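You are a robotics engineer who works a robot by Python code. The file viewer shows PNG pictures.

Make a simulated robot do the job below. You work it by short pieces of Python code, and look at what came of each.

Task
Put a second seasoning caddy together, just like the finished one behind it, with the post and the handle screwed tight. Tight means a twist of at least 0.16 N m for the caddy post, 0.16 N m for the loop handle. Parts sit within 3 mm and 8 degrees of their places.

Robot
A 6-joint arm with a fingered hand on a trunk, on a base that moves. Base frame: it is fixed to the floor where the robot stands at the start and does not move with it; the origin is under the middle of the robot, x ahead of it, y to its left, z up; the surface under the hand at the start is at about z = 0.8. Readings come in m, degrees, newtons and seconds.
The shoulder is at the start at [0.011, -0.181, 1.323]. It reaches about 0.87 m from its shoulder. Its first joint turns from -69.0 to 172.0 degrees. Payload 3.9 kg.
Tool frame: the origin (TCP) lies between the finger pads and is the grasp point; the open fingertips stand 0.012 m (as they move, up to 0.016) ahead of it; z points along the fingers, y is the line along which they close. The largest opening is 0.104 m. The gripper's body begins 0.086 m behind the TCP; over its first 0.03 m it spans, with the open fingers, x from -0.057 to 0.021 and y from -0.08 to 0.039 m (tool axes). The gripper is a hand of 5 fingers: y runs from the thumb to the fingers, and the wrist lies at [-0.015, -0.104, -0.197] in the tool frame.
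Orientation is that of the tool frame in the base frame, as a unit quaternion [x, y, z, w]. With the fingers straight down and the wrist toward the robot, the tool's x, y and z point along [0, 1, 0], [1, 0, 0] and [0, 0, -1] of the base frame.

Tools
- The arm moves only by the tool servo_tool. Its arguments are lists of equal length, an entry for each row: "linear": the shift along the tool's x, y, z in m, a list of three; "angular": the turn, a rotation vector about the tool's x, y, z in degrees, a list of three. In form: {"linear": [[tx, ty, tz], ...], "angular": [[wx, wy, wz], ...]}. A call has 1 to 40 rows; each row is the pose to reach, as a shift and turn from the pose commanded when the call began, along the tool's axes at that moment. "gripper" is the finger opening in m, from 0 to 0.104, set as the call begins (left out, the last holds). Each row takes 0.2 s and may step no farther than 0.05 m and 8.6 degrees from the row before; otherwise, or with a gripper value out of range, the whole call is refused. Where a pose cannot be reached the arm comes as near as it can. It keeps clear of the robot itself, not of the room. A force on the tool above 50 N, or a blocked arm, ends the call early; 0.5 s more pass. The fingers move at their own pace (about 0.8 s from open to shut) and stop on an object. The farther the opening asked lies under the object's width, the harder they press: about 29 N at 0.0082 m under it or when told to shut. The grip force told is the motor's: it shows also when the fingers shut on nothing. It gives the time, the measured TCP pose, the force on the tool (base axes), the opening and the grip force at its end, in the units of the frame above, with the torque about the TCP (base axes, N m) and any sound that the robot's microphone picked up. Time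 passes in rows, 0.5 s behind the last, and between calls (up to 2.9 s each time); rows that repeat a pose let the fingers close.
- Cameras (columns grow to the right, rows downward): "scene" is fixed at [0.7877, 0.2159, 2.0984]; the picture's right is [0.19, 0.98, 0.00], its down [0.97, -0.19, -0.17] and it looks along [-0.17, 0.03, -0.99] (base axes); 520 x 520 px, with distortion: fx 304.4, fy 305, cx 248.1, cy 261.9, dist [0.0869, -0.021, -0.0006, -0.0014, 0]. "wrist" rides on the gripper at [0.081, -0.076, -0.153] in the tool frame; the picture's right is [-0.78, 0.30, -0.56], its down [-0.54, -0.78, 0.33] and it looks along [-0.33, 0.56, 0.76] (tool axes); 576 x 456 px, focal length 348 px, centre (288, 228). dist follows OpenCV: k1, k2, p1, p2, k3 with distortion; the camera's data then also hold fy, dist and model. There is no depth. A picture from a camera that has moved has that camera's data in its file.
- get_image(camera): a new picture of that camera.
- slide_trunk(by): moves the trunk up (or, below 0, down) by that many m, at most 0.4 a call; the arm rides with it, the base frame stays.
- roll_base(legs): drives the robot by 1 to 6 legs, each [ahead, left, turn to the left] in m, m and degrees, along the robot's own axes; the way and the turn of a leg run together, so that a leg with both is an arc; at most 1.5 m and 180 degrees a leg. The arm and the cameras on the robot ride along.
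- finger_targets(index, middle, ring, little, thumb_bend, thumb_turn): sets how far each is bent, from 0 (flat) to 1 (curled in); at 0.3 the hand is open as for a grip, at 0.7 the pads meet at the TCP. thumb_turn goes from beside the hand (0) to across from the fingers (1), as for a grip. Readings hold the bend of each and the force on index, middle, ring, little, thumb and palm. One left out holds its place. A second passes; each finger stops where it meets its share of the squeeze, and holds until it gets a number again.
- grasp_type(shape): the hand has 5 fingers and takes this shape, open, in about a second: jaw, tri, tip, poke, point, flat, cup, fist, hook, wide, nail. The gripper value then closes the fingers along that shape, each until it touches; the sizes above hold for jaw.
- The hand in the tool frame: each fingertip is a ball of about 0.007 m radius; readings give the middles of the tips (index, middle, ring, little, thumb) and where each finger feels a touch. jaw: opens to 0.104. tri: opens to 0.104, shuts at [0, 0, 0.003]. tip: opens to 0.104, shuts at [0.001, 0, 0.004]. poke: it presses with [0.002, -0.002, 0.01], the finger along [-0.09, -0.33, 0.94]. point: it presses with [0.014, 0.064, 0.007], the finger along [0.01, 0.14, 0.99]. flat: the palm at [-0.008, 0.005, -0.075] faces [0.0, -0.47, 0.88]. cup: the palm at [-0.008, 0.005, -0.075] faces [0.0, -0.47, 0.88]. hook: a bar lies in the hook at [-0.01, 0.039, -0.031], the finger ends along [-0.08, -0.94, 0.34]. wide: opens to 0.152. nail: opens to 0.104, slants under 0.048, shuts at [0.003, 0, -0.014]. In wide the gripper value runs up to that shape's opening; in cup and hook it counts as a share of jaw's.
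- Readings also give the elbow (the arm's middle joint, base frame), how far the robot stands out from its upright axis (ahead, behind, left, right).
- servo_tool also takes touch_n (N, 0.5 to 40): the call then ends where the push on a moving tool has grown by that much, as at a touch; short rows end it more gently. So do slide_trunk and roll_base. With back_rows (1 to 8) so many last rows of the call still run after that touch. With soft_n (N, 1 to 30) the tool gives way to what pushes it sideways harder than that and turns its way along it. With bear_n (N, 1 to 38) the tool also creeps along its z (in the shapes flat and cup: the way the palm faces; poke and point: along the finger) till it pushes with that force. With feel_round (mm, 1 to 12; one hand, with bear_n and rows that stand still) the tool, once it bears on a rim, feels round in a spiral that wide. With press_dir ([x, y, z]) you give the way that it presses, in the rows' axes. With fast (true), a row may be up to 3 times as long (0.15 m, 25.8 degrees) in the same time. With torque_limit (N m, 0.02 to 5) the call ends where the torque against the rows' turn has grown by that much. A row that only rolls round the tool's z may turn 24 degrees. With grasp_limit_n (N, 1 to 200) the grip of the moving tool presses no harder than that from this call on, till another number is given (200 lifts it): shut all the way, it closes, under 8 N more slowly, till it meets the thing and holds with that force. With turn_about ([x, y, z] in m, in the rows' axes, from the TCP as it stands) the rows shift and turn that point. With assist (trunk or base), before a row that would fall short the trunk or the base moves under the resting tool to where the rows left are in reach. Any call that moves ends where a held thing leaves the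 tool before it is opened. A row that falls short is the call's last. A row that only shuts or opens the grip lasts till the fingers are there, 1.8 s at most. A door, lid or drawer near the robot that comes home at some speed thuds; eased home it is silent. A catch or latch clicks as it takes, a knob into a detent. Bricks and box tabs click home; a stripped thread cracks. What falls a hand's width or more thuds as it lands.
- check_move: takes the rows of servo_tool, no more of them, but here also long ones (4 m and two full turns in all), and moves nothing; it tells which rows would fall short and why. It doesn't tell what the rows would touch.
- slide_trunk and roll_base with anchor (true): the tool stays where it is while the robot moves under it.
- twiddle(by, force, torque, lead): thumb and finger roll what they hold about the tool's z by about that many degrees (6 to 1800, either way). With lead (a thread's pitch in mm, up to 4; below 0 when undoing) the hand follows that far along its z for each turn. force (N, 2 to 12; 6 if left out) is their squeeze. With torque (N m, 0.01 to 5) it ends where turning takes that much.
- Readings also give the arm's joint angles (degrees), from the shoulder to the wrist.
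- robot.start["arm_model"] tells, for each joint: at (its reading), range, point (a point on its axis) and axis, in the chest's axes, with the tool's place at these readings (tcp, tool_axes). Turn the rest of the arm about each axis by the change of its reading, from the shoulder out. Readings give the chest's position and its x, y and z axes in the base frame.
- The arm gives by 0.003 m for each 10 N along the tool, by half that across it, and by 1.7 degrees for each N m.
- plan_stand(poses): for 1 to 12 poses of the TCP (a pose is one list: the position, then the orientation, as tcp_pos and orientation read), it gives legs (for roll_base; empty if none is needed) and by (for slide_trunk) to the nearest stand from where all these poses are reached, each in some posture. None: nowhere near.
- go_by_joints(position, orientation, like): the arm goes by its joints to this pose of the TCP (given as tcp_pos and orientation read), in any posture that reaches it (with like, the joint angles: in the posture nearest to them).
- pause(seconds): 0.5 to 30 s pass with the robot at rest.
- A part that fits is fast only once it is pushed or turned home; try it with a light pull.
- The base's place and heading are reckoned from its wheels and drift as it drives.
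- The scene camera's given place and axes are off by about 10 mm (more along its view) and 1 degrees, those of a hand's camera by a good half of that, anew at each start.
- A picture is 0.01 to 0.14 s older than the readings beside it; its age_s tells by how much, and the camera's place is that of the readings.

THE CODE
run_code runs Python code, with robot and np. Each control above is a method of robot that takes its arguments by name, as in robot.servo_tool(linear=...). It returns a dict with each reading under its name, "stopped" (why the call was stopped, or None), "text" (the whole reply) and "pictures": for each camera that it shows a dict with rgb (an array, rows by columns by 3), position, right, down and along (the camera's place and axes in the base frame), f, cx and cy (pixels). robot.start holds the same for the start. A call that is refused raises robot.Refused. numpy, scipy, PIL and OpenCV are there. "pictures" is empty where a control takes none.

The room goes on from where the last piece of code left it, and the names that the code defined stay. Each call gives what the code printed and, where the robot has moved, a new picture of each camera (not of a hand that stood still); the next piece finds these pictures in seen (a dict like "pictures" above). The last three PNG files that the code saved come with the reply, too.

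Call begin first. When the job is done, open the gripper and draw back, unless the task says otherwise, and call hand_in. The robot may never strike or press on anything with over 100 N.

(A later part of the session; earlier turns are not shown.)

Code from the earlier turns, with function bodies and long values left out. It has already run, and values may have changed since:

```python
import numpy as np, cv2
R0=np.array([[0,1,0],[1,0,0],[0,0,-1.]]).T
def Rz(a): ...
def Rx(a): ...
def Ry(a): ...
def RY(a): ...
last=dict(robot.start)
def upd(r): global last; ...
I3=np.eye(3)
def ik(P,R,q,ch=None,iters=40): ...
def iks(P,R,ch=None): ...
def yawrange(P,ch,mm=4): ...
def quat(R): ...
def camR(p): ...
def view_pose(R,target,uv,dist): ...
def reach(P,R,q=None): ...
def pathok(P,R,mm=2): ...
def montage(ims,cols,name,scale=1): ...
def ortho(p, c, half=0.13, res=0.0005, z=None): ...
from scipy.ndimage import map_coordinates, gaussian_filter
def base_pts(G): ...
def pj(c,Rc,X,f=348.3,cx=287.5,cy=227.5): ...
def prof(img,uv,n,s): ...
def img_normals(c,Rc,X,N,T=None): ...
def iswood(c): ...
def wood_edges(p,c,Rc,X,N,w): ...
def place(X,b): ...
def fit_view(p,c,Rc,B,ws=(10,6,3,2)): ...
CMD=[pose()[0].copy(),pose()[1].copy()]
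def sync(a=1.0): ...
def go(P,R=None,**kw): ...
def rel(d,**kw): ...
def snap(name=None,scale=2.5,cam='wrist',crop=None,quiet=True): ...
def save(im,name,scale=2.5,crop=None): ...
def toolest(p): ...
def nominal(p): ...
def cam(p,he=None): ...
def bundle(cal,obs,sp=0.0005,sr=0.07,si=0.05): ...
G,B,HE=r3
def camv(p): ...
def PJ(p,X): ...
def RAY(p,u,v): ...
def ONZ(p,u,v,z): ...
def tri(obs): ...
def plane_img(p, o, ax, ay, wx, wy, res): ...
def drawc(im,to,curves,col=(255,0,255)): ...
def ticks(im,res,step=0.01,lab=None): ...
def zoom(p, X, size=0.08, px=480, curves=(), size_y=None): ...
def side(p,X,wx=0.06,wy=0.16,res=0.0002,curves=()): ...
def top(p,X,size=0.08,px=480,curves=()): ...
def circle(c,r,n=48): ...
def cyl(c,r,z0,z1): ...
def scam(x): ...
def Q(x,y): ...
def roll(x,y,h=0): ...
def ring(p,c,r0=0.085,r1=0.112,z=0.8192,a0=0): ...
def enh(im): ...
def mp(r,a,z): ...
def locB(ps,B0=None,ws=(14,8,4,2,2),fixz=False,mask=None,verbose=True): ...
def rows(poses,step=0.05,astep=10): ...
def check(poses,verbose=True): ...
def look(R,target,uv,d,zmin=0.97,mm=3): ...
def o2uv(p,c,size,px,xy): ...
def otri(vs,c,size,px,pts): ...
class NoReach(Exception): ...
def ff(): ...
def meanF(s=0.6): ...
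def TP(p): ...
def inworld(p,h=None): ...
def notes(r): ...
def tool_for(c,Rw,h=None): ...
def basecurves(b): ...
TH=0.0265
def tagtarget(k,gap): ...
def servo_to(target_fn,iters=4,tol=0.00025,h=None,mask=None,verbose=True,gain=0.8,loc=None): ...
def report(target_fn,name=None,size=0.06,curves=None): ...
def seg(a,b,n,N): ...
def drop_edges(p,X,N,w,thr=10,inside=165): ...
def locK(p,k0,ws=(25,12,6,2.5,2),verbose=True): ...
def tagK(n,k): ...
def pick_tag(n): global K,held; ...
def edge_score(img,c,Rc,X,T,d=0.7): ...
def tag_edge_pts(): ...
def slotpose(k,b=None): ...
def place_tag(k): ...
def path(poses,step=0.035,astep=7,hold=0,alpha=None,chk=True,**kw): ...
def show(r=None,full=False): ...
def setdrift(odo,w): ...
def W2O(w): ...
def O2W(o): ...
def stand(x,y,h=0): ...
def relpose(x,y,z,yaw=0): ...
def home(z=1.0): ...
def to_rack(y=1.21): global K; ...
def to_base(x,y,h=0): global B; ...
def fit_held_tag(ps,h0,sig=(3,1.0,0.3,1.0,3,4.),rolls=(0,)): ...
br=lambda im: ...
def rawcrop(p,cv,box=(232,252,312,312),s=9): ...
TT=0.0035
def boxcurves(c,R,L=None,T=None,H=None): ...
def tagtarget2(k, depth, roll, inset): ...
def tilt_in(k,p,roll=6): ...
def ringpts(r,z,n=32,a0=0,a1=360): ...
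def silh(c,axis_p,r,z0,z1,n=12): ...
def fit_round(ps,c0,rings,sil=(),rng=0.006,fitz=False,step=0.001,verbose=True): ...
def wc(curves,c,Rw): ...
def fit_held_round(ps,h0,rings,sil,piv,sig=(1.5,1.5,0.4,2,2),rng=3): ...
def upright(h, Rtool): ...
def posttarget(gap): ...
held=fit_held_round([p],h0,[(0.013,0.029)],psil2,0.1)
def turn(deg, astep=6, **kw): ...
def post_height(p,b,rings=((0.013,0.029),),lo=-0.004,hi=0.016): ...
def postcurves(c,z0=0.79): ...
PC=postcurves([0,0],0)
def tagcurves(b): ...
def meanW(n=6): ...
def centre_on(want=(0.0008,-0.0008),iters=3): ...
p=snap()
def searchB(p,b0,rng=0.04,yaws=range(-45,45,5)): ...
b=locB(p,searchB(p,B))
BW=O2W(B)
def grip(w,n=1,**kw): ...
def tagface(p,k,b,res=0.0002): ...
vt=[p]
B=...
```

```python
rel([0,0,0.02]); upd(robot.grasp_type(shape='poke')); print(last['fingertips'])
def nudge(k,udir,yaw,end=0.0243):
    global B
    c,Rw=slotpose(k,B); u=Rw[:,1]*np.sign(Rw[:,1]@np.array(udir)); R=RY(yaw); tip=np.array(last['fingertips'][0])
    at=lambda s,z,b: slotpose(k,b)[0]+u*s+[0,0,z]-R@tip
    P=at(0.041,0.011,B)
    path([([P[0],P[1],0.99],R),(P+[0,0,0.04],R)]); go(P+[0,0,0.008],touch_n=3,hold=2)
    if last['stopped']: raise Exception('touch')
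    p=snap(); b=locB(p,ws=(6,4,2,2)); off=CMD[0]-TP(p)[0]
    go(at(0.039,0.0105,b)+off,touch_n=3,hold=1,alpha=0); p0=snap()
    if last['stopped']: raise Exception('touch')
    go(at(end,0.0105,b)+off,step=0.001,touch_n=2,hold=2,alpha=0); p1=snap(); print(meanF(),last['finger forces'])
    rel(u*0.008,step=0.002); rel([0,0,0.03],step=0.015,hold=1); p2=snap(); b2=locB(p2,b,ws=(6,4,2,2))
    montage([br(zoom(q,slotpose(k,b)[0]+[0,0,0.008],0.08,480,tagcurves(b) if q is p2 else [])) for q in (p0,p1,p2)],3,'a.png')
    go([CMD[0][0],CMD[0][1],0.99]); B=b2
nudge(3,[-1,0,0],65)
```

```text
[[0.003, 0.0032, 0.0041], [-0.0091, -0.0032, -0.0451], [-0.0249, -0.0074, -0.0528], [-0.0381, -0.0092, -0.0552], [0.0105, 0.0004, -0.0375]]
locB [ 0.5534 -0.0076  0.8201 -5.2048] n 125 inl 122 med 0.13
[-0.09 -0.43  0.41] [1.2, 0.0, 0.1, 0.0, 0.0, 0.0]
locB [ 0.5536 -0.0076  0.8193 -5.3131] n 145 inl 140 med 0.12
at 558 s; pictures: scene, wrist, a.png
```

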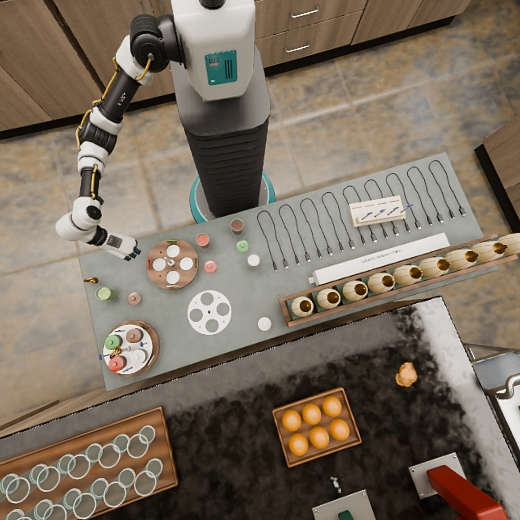

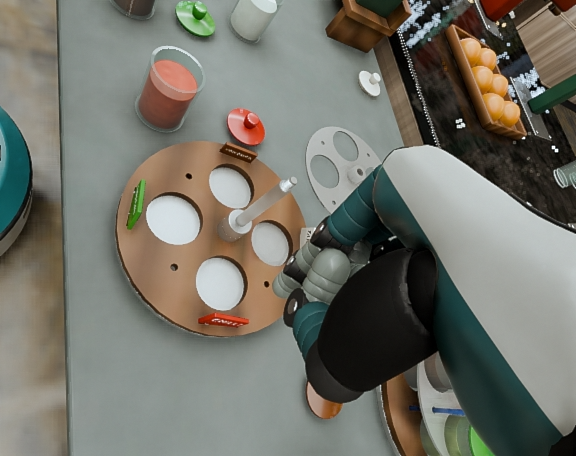

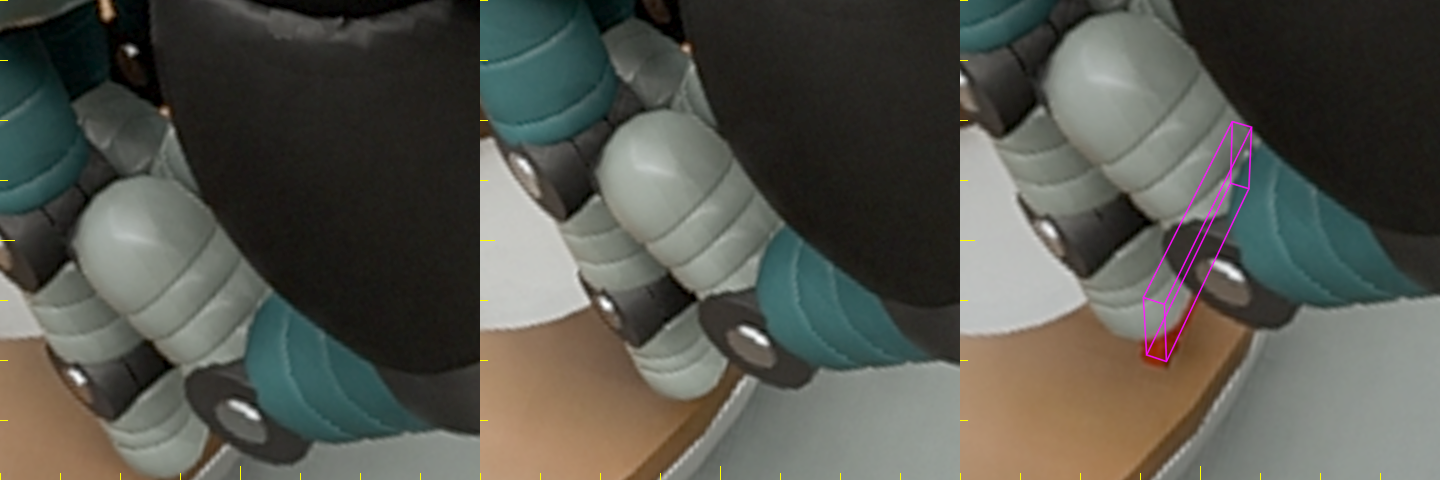

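```python
go(W2O([0.50,-0.03,0.985]),RY(-55),hold=2); q=snap(); q['B']=locB(q)
montage([br(tagface(q,k,q['B'])) for k in (0,2,3)],3,'a.png')
```

```text
locB [ 0.553  -0.0073  0.8185 -5.164 ] n 193 inl 177 med 0.16
at 562 s; pictures: scene, wrist, a.png
```

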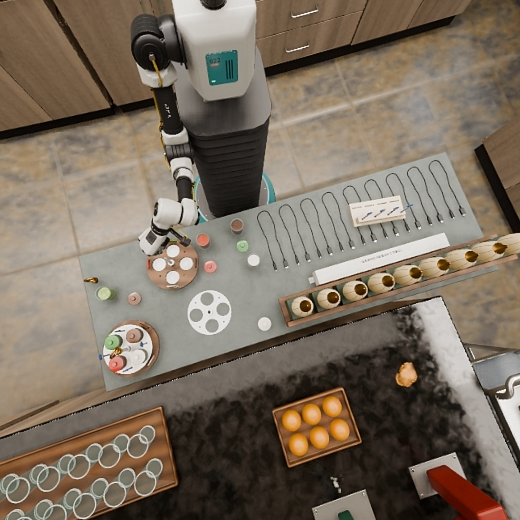

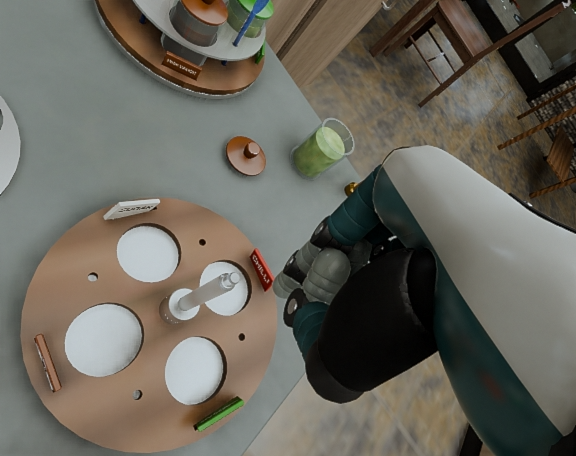

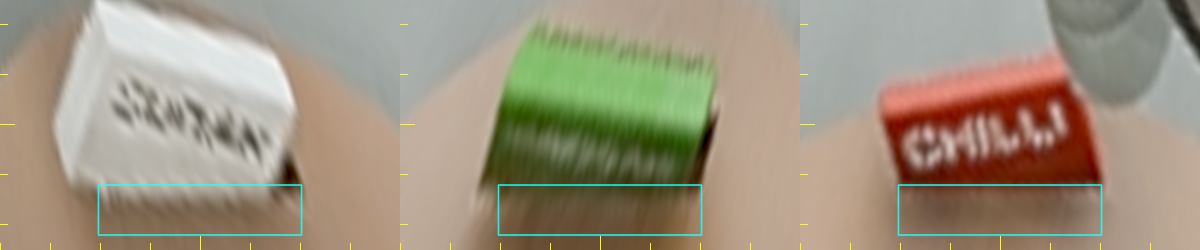

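```python
def press(k,udir,yaw,s=0.009,n=3.5):
    global B
    c,Rw=slotpose(k,B); u=Rw[:,1]*np.sign(Rw[:,1]@np.array(udir)); R=RY(yaw); tip=np.array(last['fingertips'][0])
    at=lambda s,z,b: slotpose(k,b)[0]+u*s+[0,0,z]-R@tip
    P=at(s,0.04,B)
    path([([P[0],P[1],0.99],R),(P+[0,0,0.01],R)],hold=2)
    p=snap(); b=locB(p,ws=(6,4,2,2)); off=CMD[0]-TP(p)[0]
    go(at(s,0.038,b)+off,hold=1,alpha=0)
    go(at(s,0.019,b)+off,step=0.001,touch_n=n,hold=1,alpha=0); print(meanF(),last['finger forces'])
    p=snap(); b=locB(p,b,ws=(6,4,2,2)); P,R=TP(p); print('ball over top',(P+R@last['fingertips'][0]-slotpose(k,b)[0])@np.c_[u,Rw[:,0],[0,0,1]])
    rel([0,0,0.03],step=0.015); go([CMD[0][0],CMD[0][1],0.99]); B=b
def look_tags():
    go(W2O([0.50,-0.02,0.99]),RY(-50),hold=2); q=snap(); q['B']=locB(q)
    montage([br(tagface(q,k,q['B'])) for k in (0,2,3)],3,'a.png'); return q
press(3,[-1,0,0],20); look_tags();
```

```text
locB [ 0.5534 -0.008   0.8198 -5.2292] n 180 inl 170 med 0.17
  >> ['stopped in row 11: the force on the tool changed by as much as was asked']
  [sync] dev 0.0128 0.1
[0.19 0.05 1.33] [1.3, 0.0, 0.0, 0.0, 0.1, 0.1]
locB [ 0.553  -0.0077  0.8197 -5.2156] n 178 inl 175 med 0.13
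ball over top [ 0.0081 -0.0012  0.0327]
locB [ 0.553  -0.007   0.8189 -5.223 ] n 217 inl 196 med 0.16
at 575 s; pictures: scene, wrist, a.png
```

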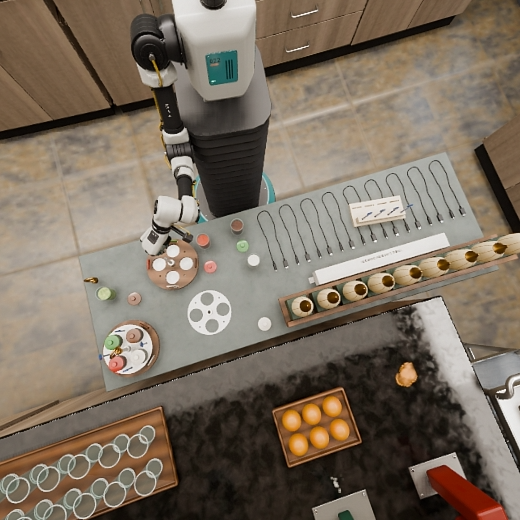

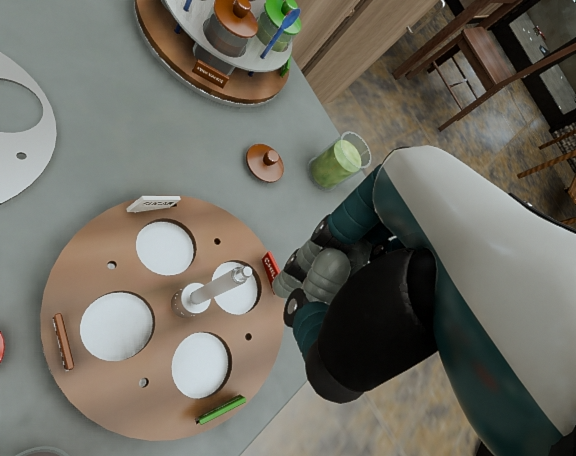

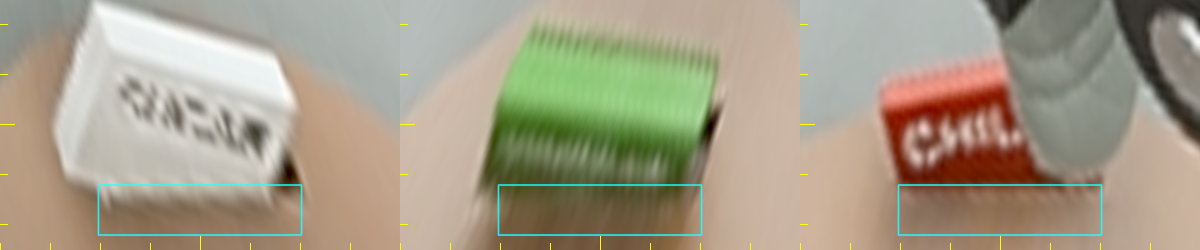

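```python
TLr=0.0395
def cocked(k,b,sg,th,depth,ulow):
    # sg: +1 if the high end is at the tag frame's +y; low corner at ulow along the slot (towards the high end positive)
    c,Rw=slotpose(k,b); Rt=Rw@Rx(sg*th)
    corner=c+Rw@[0,sg*ulow,-depth]
    return corner-Rt@[0,-sg*TLr/2,-TH],Rt
def fix_tag_grasp(k,udir,over):
    global held,FT
    c,Rw=slotpose(k,B); sg=np.sign(Rw[:,1]@np.array(udir))
    th=np.degrees(np.arcsin(0.01/(TLr-over))); ul=0.0204-0.01/np.tan(np.radians(th))
    T,Rt=cocked(k,B,sg,th,0.01,ul); Rtool=Rw@Rx(sg*th/2)@R0@Rx(-1)
    held=dict(c=np.array([0,-0.0003,-0.0012]),R=Rtool.T@Rt,tip=np.zeros(3))
    Pt,Rt_=tool_for(T,Rt)
    path([([Pt[0],Pt[1],0.99],Rt_),(Pt+[0,0,0.06],Rt_)]); go(Pt+[0,0,0.018],touch_n=3,hold=2)
    if last['stopped']: raise Exception('touch')
    for i in range(2):
        p=snap(); b=locB(p,ws=(6,4,2,2)); off=CMD[0]-TP(p)[0]; Pt,_=tool_for(*cocked(k,b,sg,th,0.01,ul))
        go(Pt+off,touch_n=3,hold=2,alpha=0)
        if last['stopped']: raise Exception('touch')
    p=snap(); b=locB(p,ws=(6,4,2,2)); p['B']=b; T,Rt=cocked(k,b,sg,th,0.01,ul); P,R=TP(p); held=dict(c=R.T@(T-P),R=R.T@Rt,tip=np.array([0,0,-TH])); print(held['c'],th)
    FT=(k,sg,th,ul,p)
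    montage([br(zoom(p,T-[0,0,0.01],0.07,500,cv)) for cv in ([],boxcurves(T,Rt,L=TLr))],2,'a.png')
def fix_tag_finish():
    k,sg,th,ul,p=FT; b=p['B']; P,R=TP(p); dP=CMD[0]-P; dR=CMD[1]@R.T
    grip(0.0,n=3,grasp_limit_n=12); ff(); print(meanF()); p1=snap()
    def cmd(*a):
        Pt,Rt=tool_for(*cocked(k,b,sg,*a)); return Pt+dP,dR@Rt
    u0=-TLr/2
    seq=[cmd(th,0.006,ul),cmd(7,0.003,u0+0.001),cmd(7,0.003,u0),cmd(0,0.0035,u0),cmd(0,0.012,u0)]
    path(seq,step=0.0012,astep=1.2,touch_n=3,chk=False); print(meanF()); ff()
    q,d=report(tagtarget(k,0))
    montage([br(zoom(v,slotpose(k,b)[0]+[0,0,0.008],0.07,500,boxcurves(*inworld(v),L=TLr))) for v in (p1,q)],2,'a.png')
    return d
upd(robot.grasp_type(shape='tri')); grip(0.022)
stand(0.0,0.32,0); SYAW={0:0,1:-90,2:0,3:90}
go(W2O([0.47,-0.05,0.99]),RY(0),hold=2); p=snap(); B=locB(p,ws=(14,8,4,2,2)); setdrift(B,BW)
fix_tag_grasp(2,[0,-1,0],0.0035)
```

```text
base [0.0201, 0.3066, 3.9] None []
locB [ 0.5533 -0.0061  0.8193 -5.3512] n 226 inl 208 med 0.15
locB [ 0.5533 -0.0072  0.8194 -5.2885] n 137 inl 128 med 0.14
locB [ 0.5534 -0.0073  0.8198 -5.2956] n 133 inl 126 med 0.13
locB [ 0.554  -0.0077  0.8198 -5.2713] n 135 inl 127 med 0.13
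[-0.0001  0.0001 -0.0014] 16.127620213160757
at 588 s; pictures: scene, wrist, a.png
```

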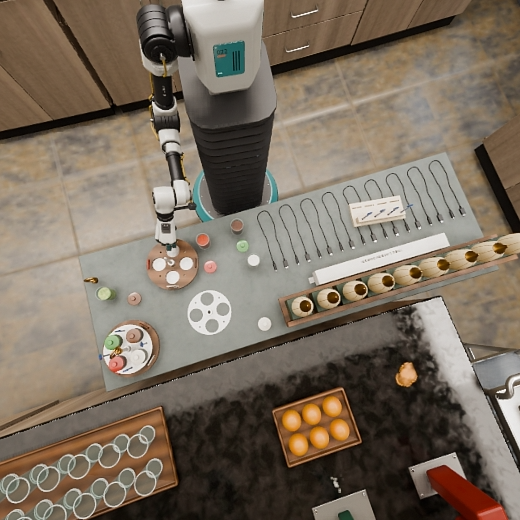

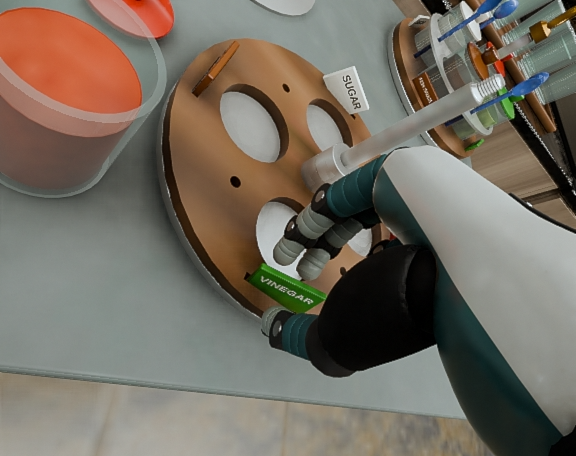

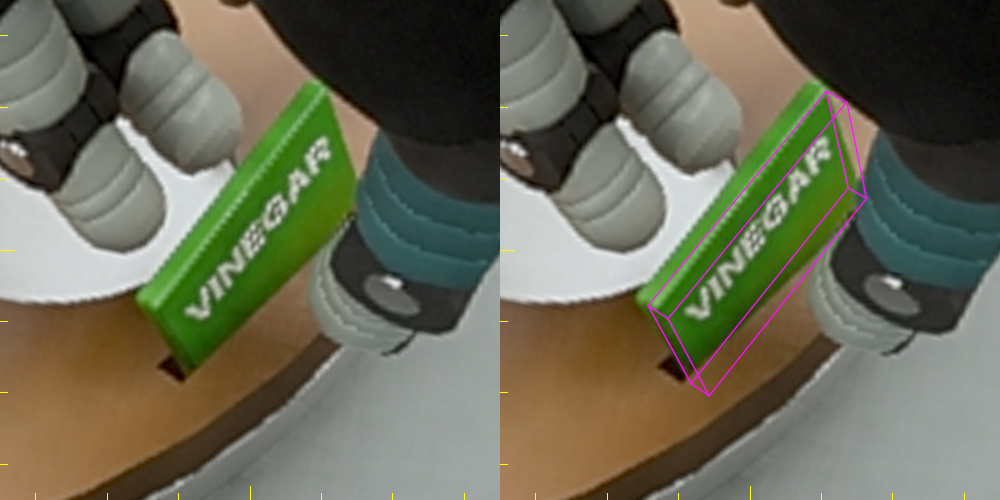

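```python
d=fix_tag_finish()
```

```text
w 0.0001 g 12.1 ff [8.3, 4.6, 0.0, 0.1, 12.3, 0.0] tips [[0.0089, 0.0047, 0.0052], [-0.0092, 0.0064, 0.0026], [0.0007, -0.0078, 0.0029]]
[ 0.63  0.12 -0.08]
  >> ['stopped in row 27: the force on the tool changed by as much as was asked']
  [sync] dev 0.0020 0.4
[-0.32 -0.93  1.28]
w 0.0001 g 11.5 ff [9.0, 3.5, 0.0, 0.0, 12.7, 0.0] tips [[0.0089, 0.0047, 0.0052], [-0.0105, 0.0071, 0.0045], [0.0007, -0.0078, 0.0029]]
  tip offset mm [ 0.76  0.41 -9.43] B [ 0.5543 -0.0078  0.8194 -5.3112]
at 597 s; pictures: scene, wrist, a.png
```

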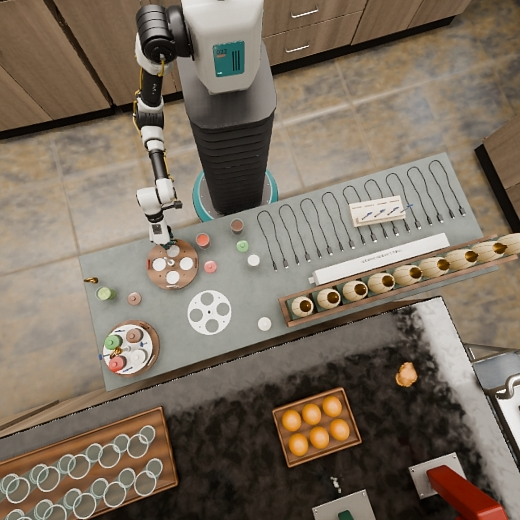

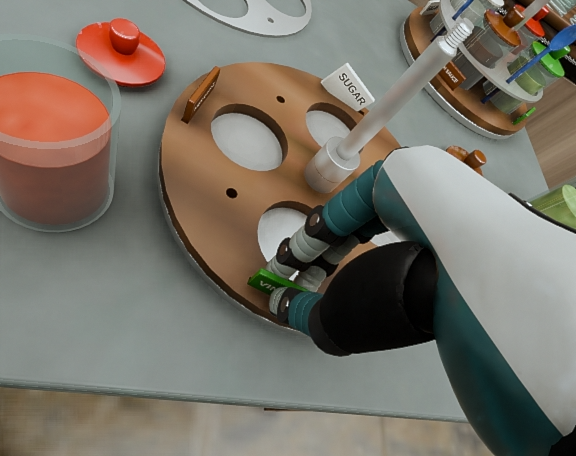

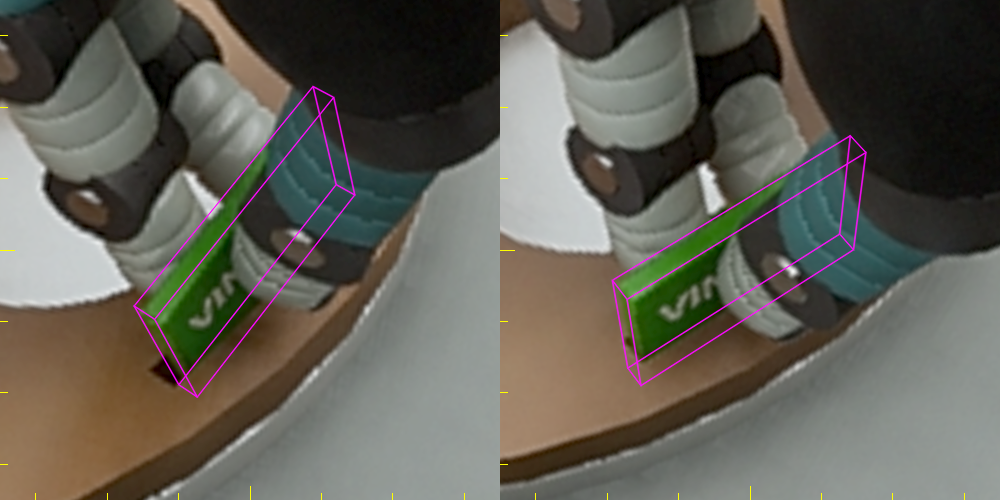

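```python
def release_up(w=0.02,z=0.99):
    grip(w,n=2); print('after opening',meanF(),last['finger forces'])
    rel([0,0,0.03],step=0.005,touch_n=3)
    if last['stopped']: raise Exception('touch on the way up')
    go([CMD[0][0],CMD[0][1],z],touch_n=4)
    if last['stopped']: raise Exception('touch on the way up')
release_up(); home(1.02)
stand(-0.03,0.0,25)
go(W2O([0.52,-0.12,1.0]),RY(70),hold=2); p=snap(); B=locB(p,searchB(p,W2O(BW),0.016,[-2,0,2])); setdrift(B,BW)
fix_tag_grasp(3,[-1,0,0],0.0003)
```

```text
after opening [0.1  0.06 0.1 ] [0.1, 0.0, 0.0, 0.0, 0.1, 0.0]
base [0.0679, -0.0118, 29.4] None []
locB [ 0.5516 -0.0077  0.8176 -4.8608] n 225 inl 203 med 0.15
locB [ 0.5523 -0.0072  0.8194 -4.8861] n 135 inl 127 med 0.14
locB [ 0.5525 -0.0075  0.8199 -4.9016] n 124 inl 119 med 0.15
locB [ 0.5528 -0.0072  0.8186 -4.9307] n 118 inl 113 med 0.13
[-0.0002 -0.0007 -0.0014] 14.779631630641493
at 621 s; pictures: scene, wrist, a.png
```

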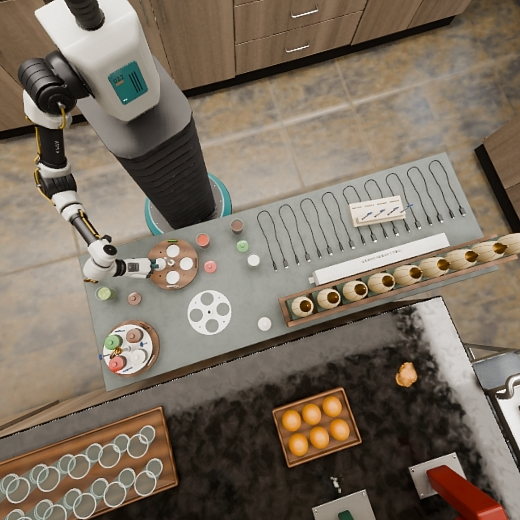

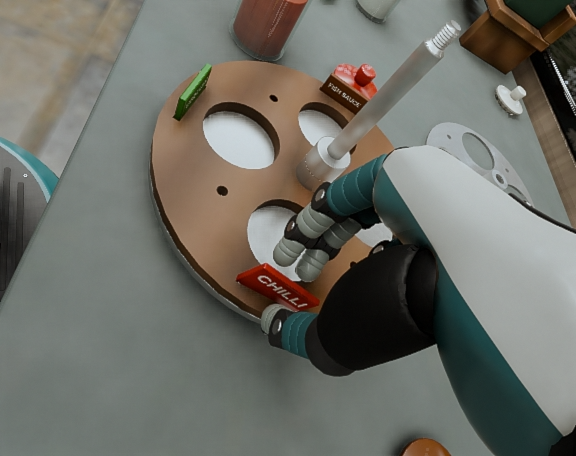

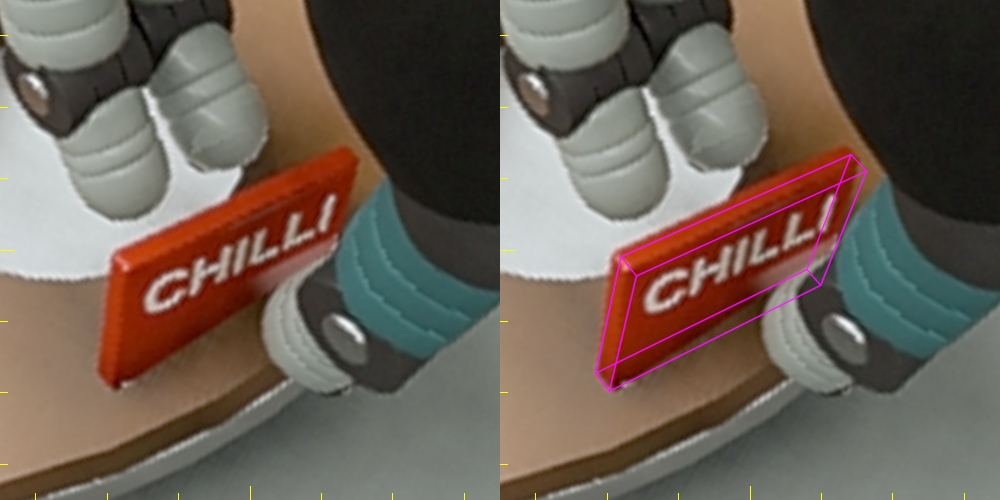

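```python
d=fix_tag_finish()
```

```text
w 0.0003 g 11.6 ff [5.2, 7.3, 0.0, 0.0, 12.8, 0.1] tips [[0.0097, 0.0071, 0.0039], [-0.0076, 0.0063, 0.004], [0.0011, -0.0074, 0.0031]]
[ 0.34 -0.79  0.25]
  >> ['stopped in row 26: the force on the tool changed by as much as was asked']
  [sync] dev 0.0035 0.2
[-0.01  0.45  1.32]
w 0.0003 g 11.7 ff [5.8, 7.8, 0.0, 0.1, 12.5, 0.0] tips [[0.0097, 0.0071, 0.0039], [-0.0082, 0.0069, 0.0042], [0.0011, -0.0074, 0.0031]]
  tip offset mm [-0.11 -1.41 -9.56] B [ 0.552  -0.0079  0.8194 -4.9215]
at 629 s; pictures: scene, wrist, a.png
```

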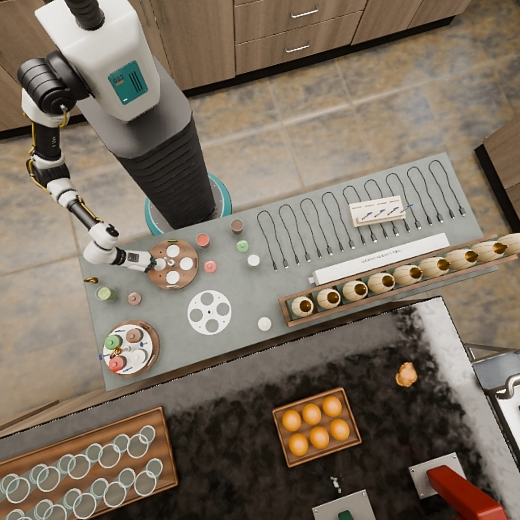

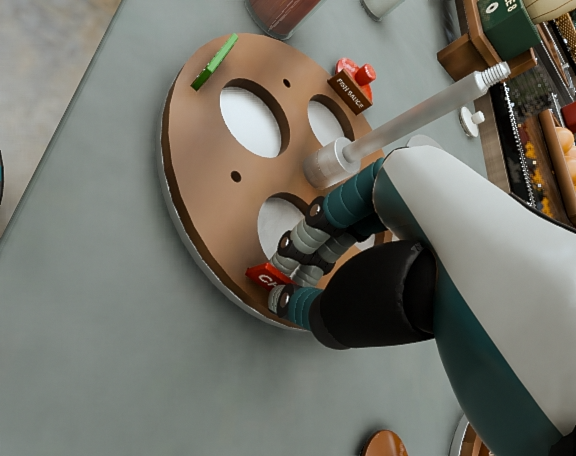

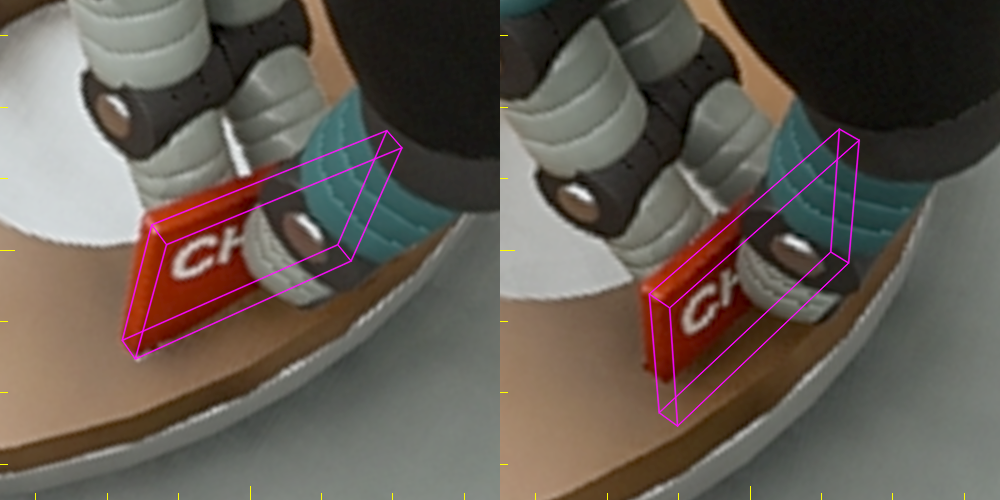

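```python
release_up(); home(1.02)
stand(0.10,0.29,0)
go(W2O([0.56,-0.06,1.0]),RY(0),hold=2); p=snap(); B=locB(p,searchB(p,W2O(BW),0.016,[-2,0,2])); setdrift(B,BW)
fix_tag_grasp(0,[0,1,0],0.007)
```

```text
after opening [ 0.21 -0.07 -0.09] [0.0, 0.0, 0.0, 0.1, 0.0, 0.0]
base [0.1725, 0.261, 4.8] None []
  [sync] dev 0.0063 0.3
locB [ 0.553  -0.0029  0.8183 -4.7407] n 189 inl 171 med 0.14
locB [ 0.5532 -0.0042  0.8191 -4.7108] n 62 inl 58 med 0.19
locB [ 0.5535 -0.0042  0.82   -4.6608] n 61 inl 58 med 0.18
locB [ 0.5528 -0.0035  0.8201 -4.7176] n 59 inl 56 med 0.19
[-0.     -0.0001 -0.0017] 17.92021313939229
at 652 s; pictures: scene, wrist, a.png
```

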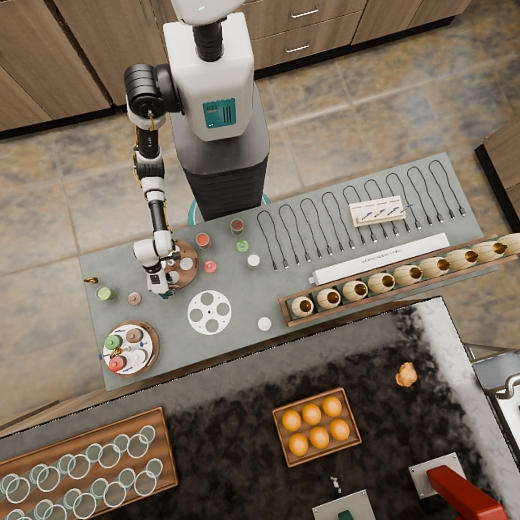

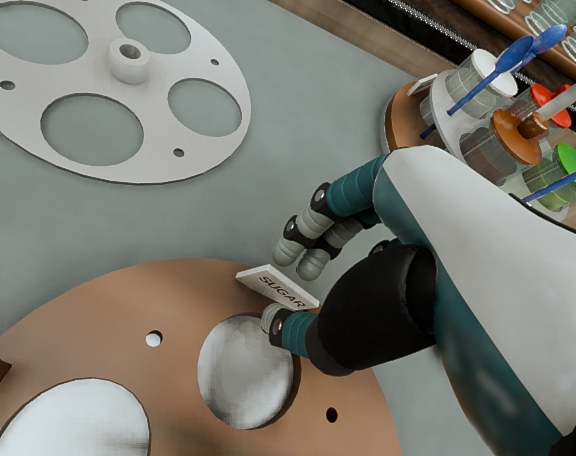

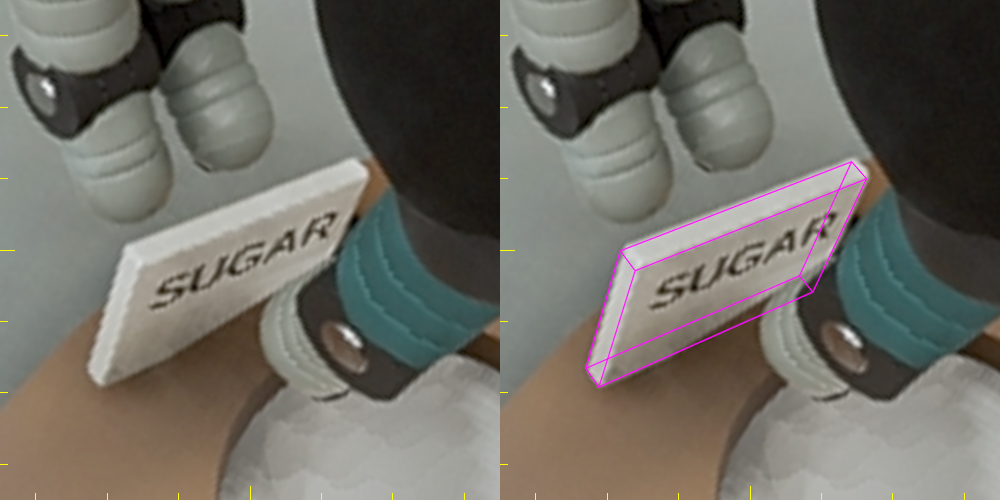

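```python
d=fix_tag_finish()
```

```text
w 0.0002 g 12.0 ff [8.6, 4.7, 0.0, 0.0, 13.1, 0.0] tips [[0.009, 0.0062, 0.0049], [-0.0088, 0.0074, 0.0044], [0.0007, -0.0072, 0.0029]]
[0.05 0.34 0.94]
  >> ['stopped in row 21: the force on the tool changed by as much as was asked']
  [sync] dev 0.0105 1.8
[ 0.31 -0.26  2.51]
w 0.0002 g 11.9 ff [8.4, 5.8, 0.1, 0.0, 13.6, 0.0] tips [[0.0094, 0.005, 0.0043], [-0.0083, 0.0067, 0.0034], [0.0004, -0.0081, 0.003]]
  tip offset mm [-0.09  0.14 -0.29] B [ 0.5527 -0.003   0.8196 -4.787 ]
at 660 s; pictures: scene, wrist, a.png
```

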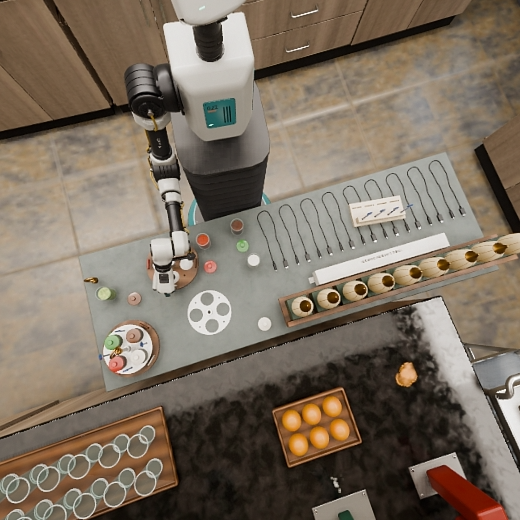

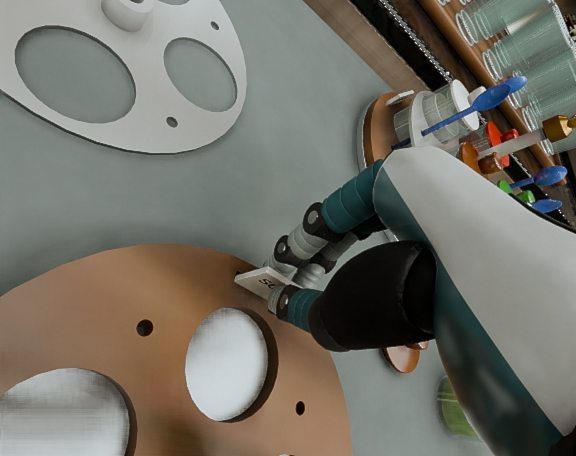

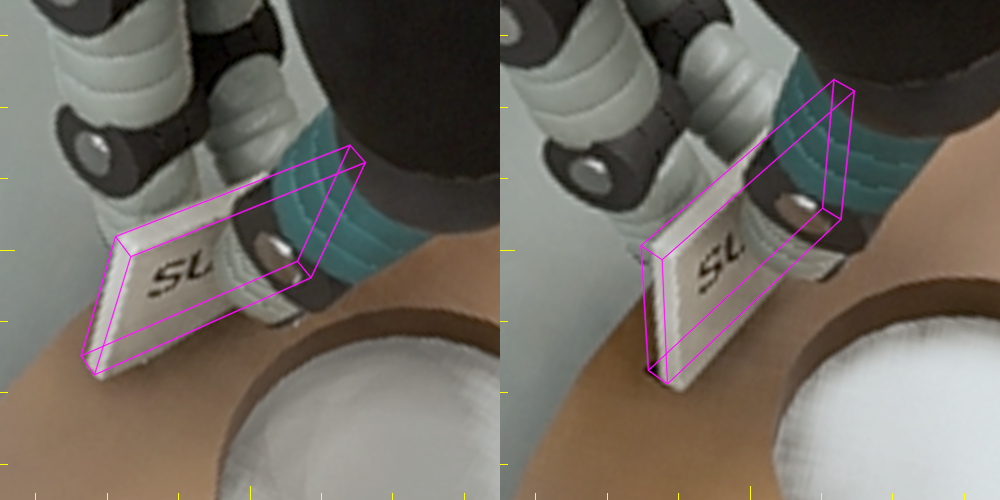

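```python
rel([0,0,0.001],hold=2,alpha=0,chk=False)
p=snap(); b=locB(p,ws=(6,4,2,2)); h0=held; held=fit_held_tag([p],h0,(1.5,0.7,0.3,1,2,5))
P,R=TP(p); dP=CMD[0]-P; dR=CMD[1]@R.T
T,Rt=inworld(p); c,Rw=slotpose(0,b)
for s in (1,-1): print('corner',s,Rw.T@(T+Rt@[0,s*TLr/2,-TH]-c)-[0,s*TLr/2,0])
montage([rawcrop(p,[],(225,245,305,305)),rawcrop(p,boxcurves(*inworld(p))+[(c,(0,255,255)) for c in basecurves(b)],(225,245,305,305))],2,'b.png',0.8)
```

```text
locB [ 0.5522 -0.0034  0.8198 -4.7463] n 66 inl 66 med 0.10
held fit [0.04 0.17 0.01 1.47 3.29 5.01] -8.61
corner 1 [-0.0027  0.0002  0.0008]
corner -1 [ 0.0009  0.0004 -0.0013]
at 661 s; pictures: scene, wrist, b.png
```

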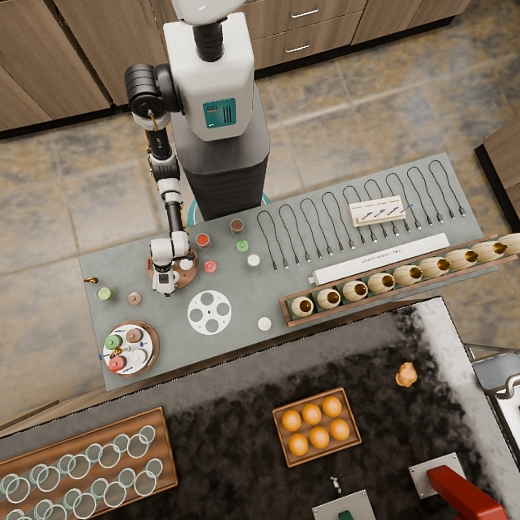

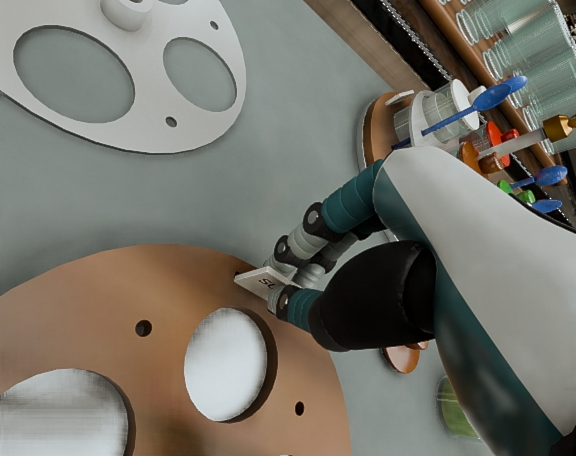

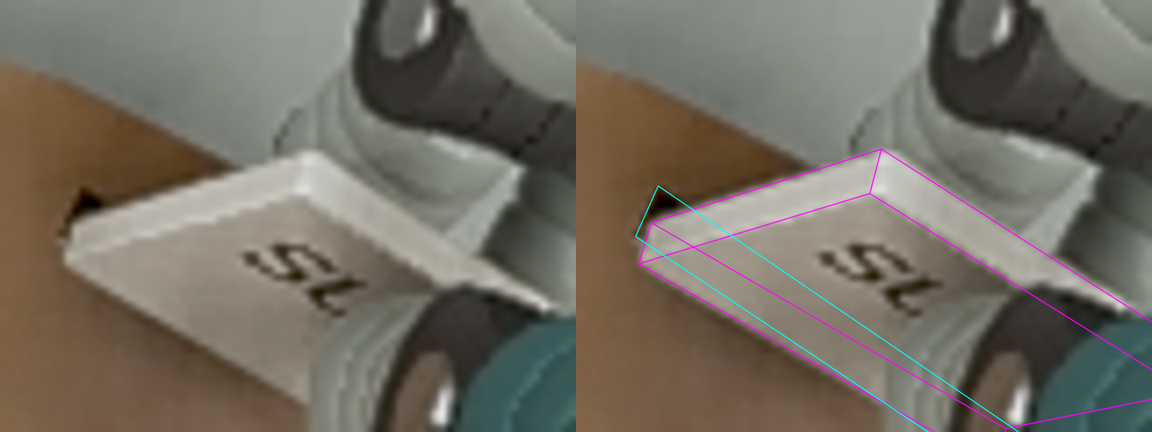

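```python
def cmd(*a):
    Pt,Rt=tool_for(*cocked(0,b,1,*a)); return Pt+dP,dR@Rt
u0=-TLr/2
path([cmd(4,0.0015,u0),cmd(4,0.003,u0),cmd(0,0.0035,u0),cmd(0,0.012,u0)],step=0.001,astep=1.0,touch_n=3,chk=False); print(meanF()); ff()
q,d=report(tagtarget(0,0),'a.png')
```

```text
>> ['stopped in row 22: the force on the tool changed by as much as was asked']
  [sync] dev 0.0023 0.6
[-0.3  -0.24  1.37]
w 0.0002 g 11.9 ff [8.1, 5.5, 0.0, 0.1, 13.9, 0.0] tips [[0.0094, 0.005, 0.0043], [-0.0083, 0.0067, 0.0034], [0.0012, -0.0084, 0.0027]]
  tip offset mm [  0.64  -0.2  -10.09] B [ 0.5529 -0.0035  0.82   -4.7784]
at 666 s; pictures: scene, wrist, a.png
```

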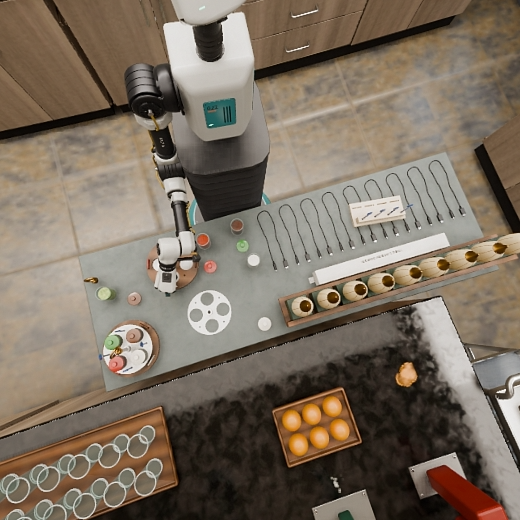

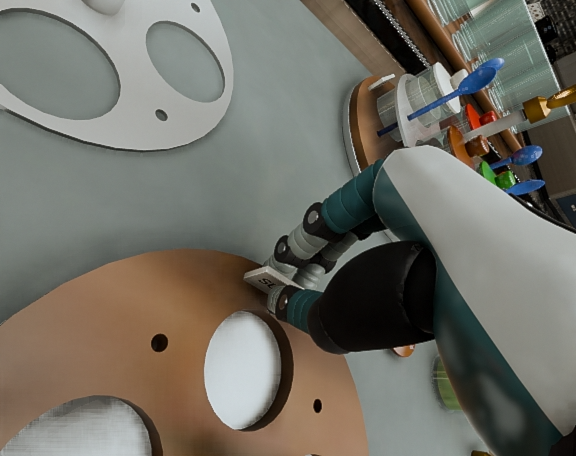

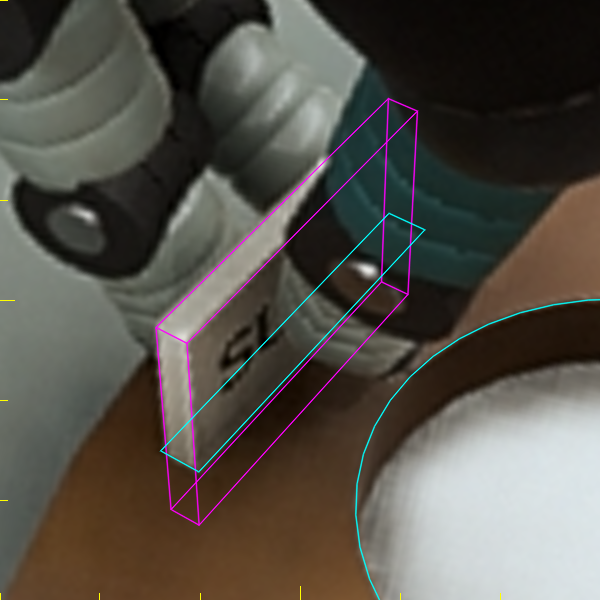

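```python
release_up(); home(1.02)
stand(0.04,0.28,0); upd(robot.grasp_type(shape='tip')); grip(0.048)
go(W2O([0.47,-0.07,1.0]),RY(10),hold=2); p=snap(); B=locB(p,ws=(14,8,4,2,2)); setdrift(B,BW)
save(zoom(p,B[:3]+[0,0,0.02],0.24,700,tagcurves(B)),'b.png',1)
Rc_=RY(40)@Ry(30); gp=np.array([0.001,-0.0008,0.0035])
Pc=B[:3]+[0,0,0.017]-Rc_@gp
print(check([([Pc[0],Pc[1],0.99],Rc_),(Pc,Rc_),(Pc,Rz(-50)@Rc_)]))
go([Pc[0],Pc[1],0.99],Rc_); go([Pc[0],Pc[1],0.96]); go(Pc+[0,0,0.02],touch_n=3,hold=2); show()
p=snap(); b=locB(p); P,R=TP(p); print('collar in tool',R.T@(b[:3]+[0,0,0.037]-P))
```

```text
after opening [-0.41 -0.21 -0.15] [0.0, 0.0, 0.1, 0.0, 0.0, 0.1]
base [0.0515, 0.2712, 4.4] None []
locB [ 0.5524 -0.0042  0.8196 -4.7765] n 227 inl 204 med 0.14
True
t 692.9 P [ 0.5553 -0.0056  0.8596] rpy [29.9 -0.1 40. ] F [-0.6, -0.6, -0.4] M [-0.01, -0.01, 0.01] w 0.0462 g 0.2 q [30, 26, 0, 55, 69, -84, -44]
locB [ 0.5527 -0.0041  0.8196 -4.6405] n 116 inl 110 med 0.15
collar in tool [ 0.0001 -0.0007  0.0041]
at 693 s; pictures: scene, wrist, b.png
```

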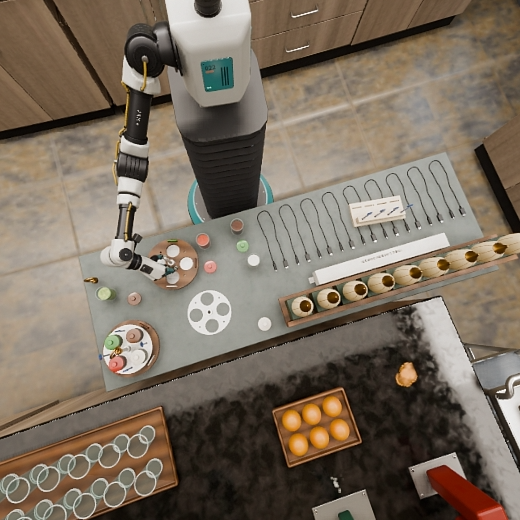

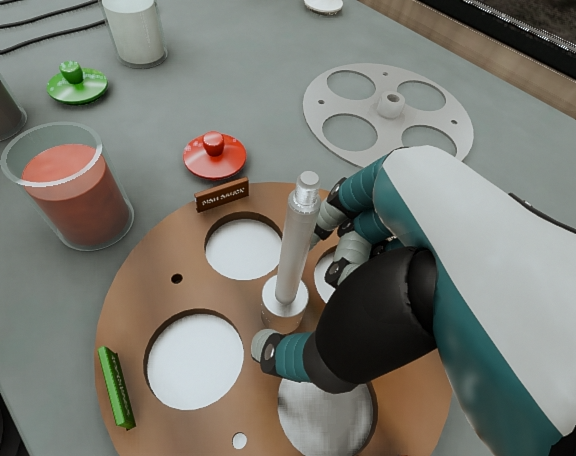

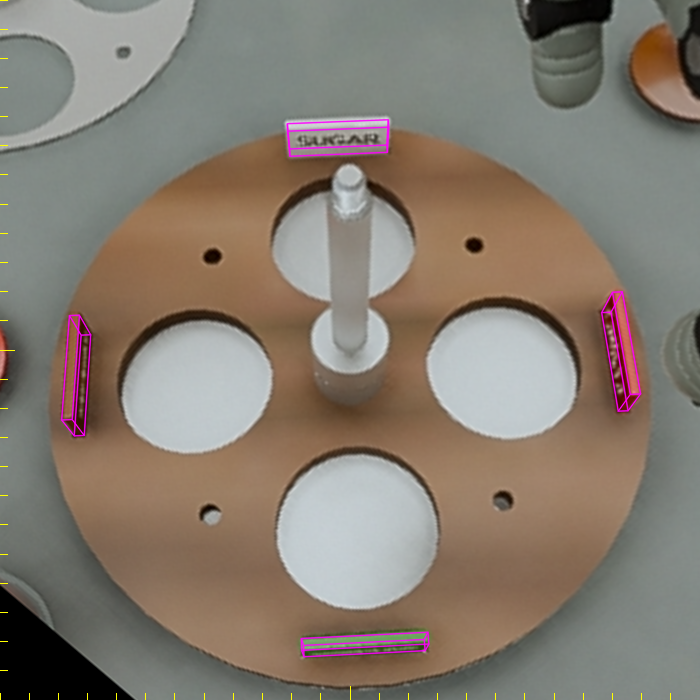

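```python
off=CMD[0]-P; go(b[:3]+[0,0,0.017]-Rc_@gp+off,touch_n=3,hold=2,alpha=0)
p=snap(); b=locB(p); P,R=TP(p); print('collar in tool',R.T@(b[:3]+[0,0,0.017]-P))
W0_=meanW(8); print(W0_)
grip(0.0,n=4,grasp_limit_n=20); ff(); print(last.get('touch')); print(meanW())
```

```text
locB [ 0.5514 -0.0037  0.8191 -4.7049] n 110 inl 102 med 0.12
collar in tool [ 0.0023 -0.0011  0.0041]
(array([ 0.0875, -0.07  ,  0.0025]), array([ 0.0125,  0.0137, -0.0125]))
w 0.0171 g 19.8 ff [18.8, 0.0, 0.1, 0.1, 19.7, 0.0] tips [[0.0002, 0.0168, 0.0038], [-0.0087, -0.0041, -0.0547], [0.0008, -0.0178, 0.004]]
[[0.0019, 0.0115, 0.004], None, None, None, [0.0006, -0.012, 0.0038]]
(array([-0.6433, -1.66  , -0.075 ]), array([-0.0067,  0.015 , -0.0033]))
at 704 s; pictures: scene, wrist
```

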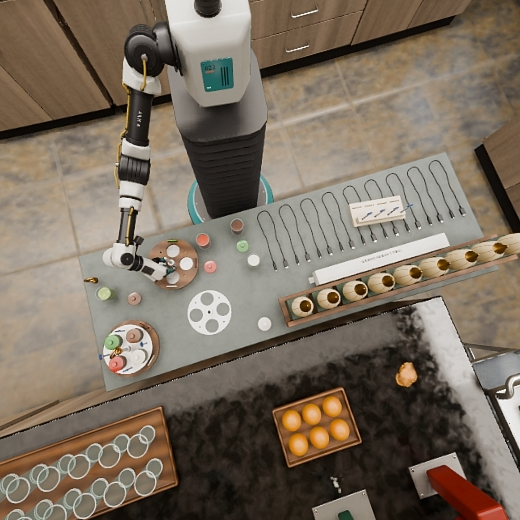

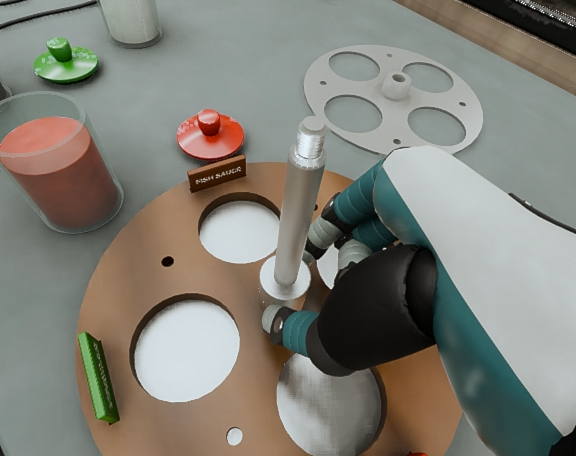

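```python
def turn_about(deg,axis_t,astep=3,**kw):
    ax=CMD[0]+CMD[1]@axis_t; n=max(1,int(np.ceil(abs(deg)/10)))
    ps=[(ax+Rz(-deg*(i+1)/n)@(CMD[0]-ax),Rz(-deg*(i+1)/n)@CMD[1]) for i in range(n)]
    return path(ps,astep=astep,alpha=0,**kw)
def axis_torque(axis_t,n=5):
    F,M=meanW(n); r=-(CMD[1]@axis_t); return M[2]+np.cross(r,F)[2],F
at=np.array([0.0015,-0.0005,0.004]); tot=0
for i in range(10):
    turn_about(3,at,chk=False); tot+=3; tq,F=axis_torque(at)
    print(tot,'tq %.3f'%tq,F.round(1),np.array(last['fingertips'])[[0,4]].tolist(),last['finger forces'][0],last['finger forces'][4])
    if tq>0.14 or np.linalg.norm(F)>7: break
p=snap(); b=locB(p); print(post_height(p,b))
```

```text
3 tq 0.092 [ 1.  -1.   0.1] [[0.0002, 0.0168, 0.0038], [-0.0007, -0.0173, 0.0022]] 19.6 19.9
6 tq 0.100 [ 0.8 -1.1 -0. ] [[-0.0003, 0.0164, 0.0042], [-0.0007, -0.0173, 0.0022]] 19.8 19.6
9 tq 0.142 [ 1.4  0.  -0.1] [[-0.0003, 0.0164, 0.0042], [0.0005, -0.0168, 0.0027]] 19.7 19.8
locB [ 0.5528 -0.0036  0.8193 -4.7337] n 110 inl 104 med 0.15
(np.float64(9.19), np.float64(1.4), np.float64(0.0))
at 713 s; pictures: scene, wrist
```

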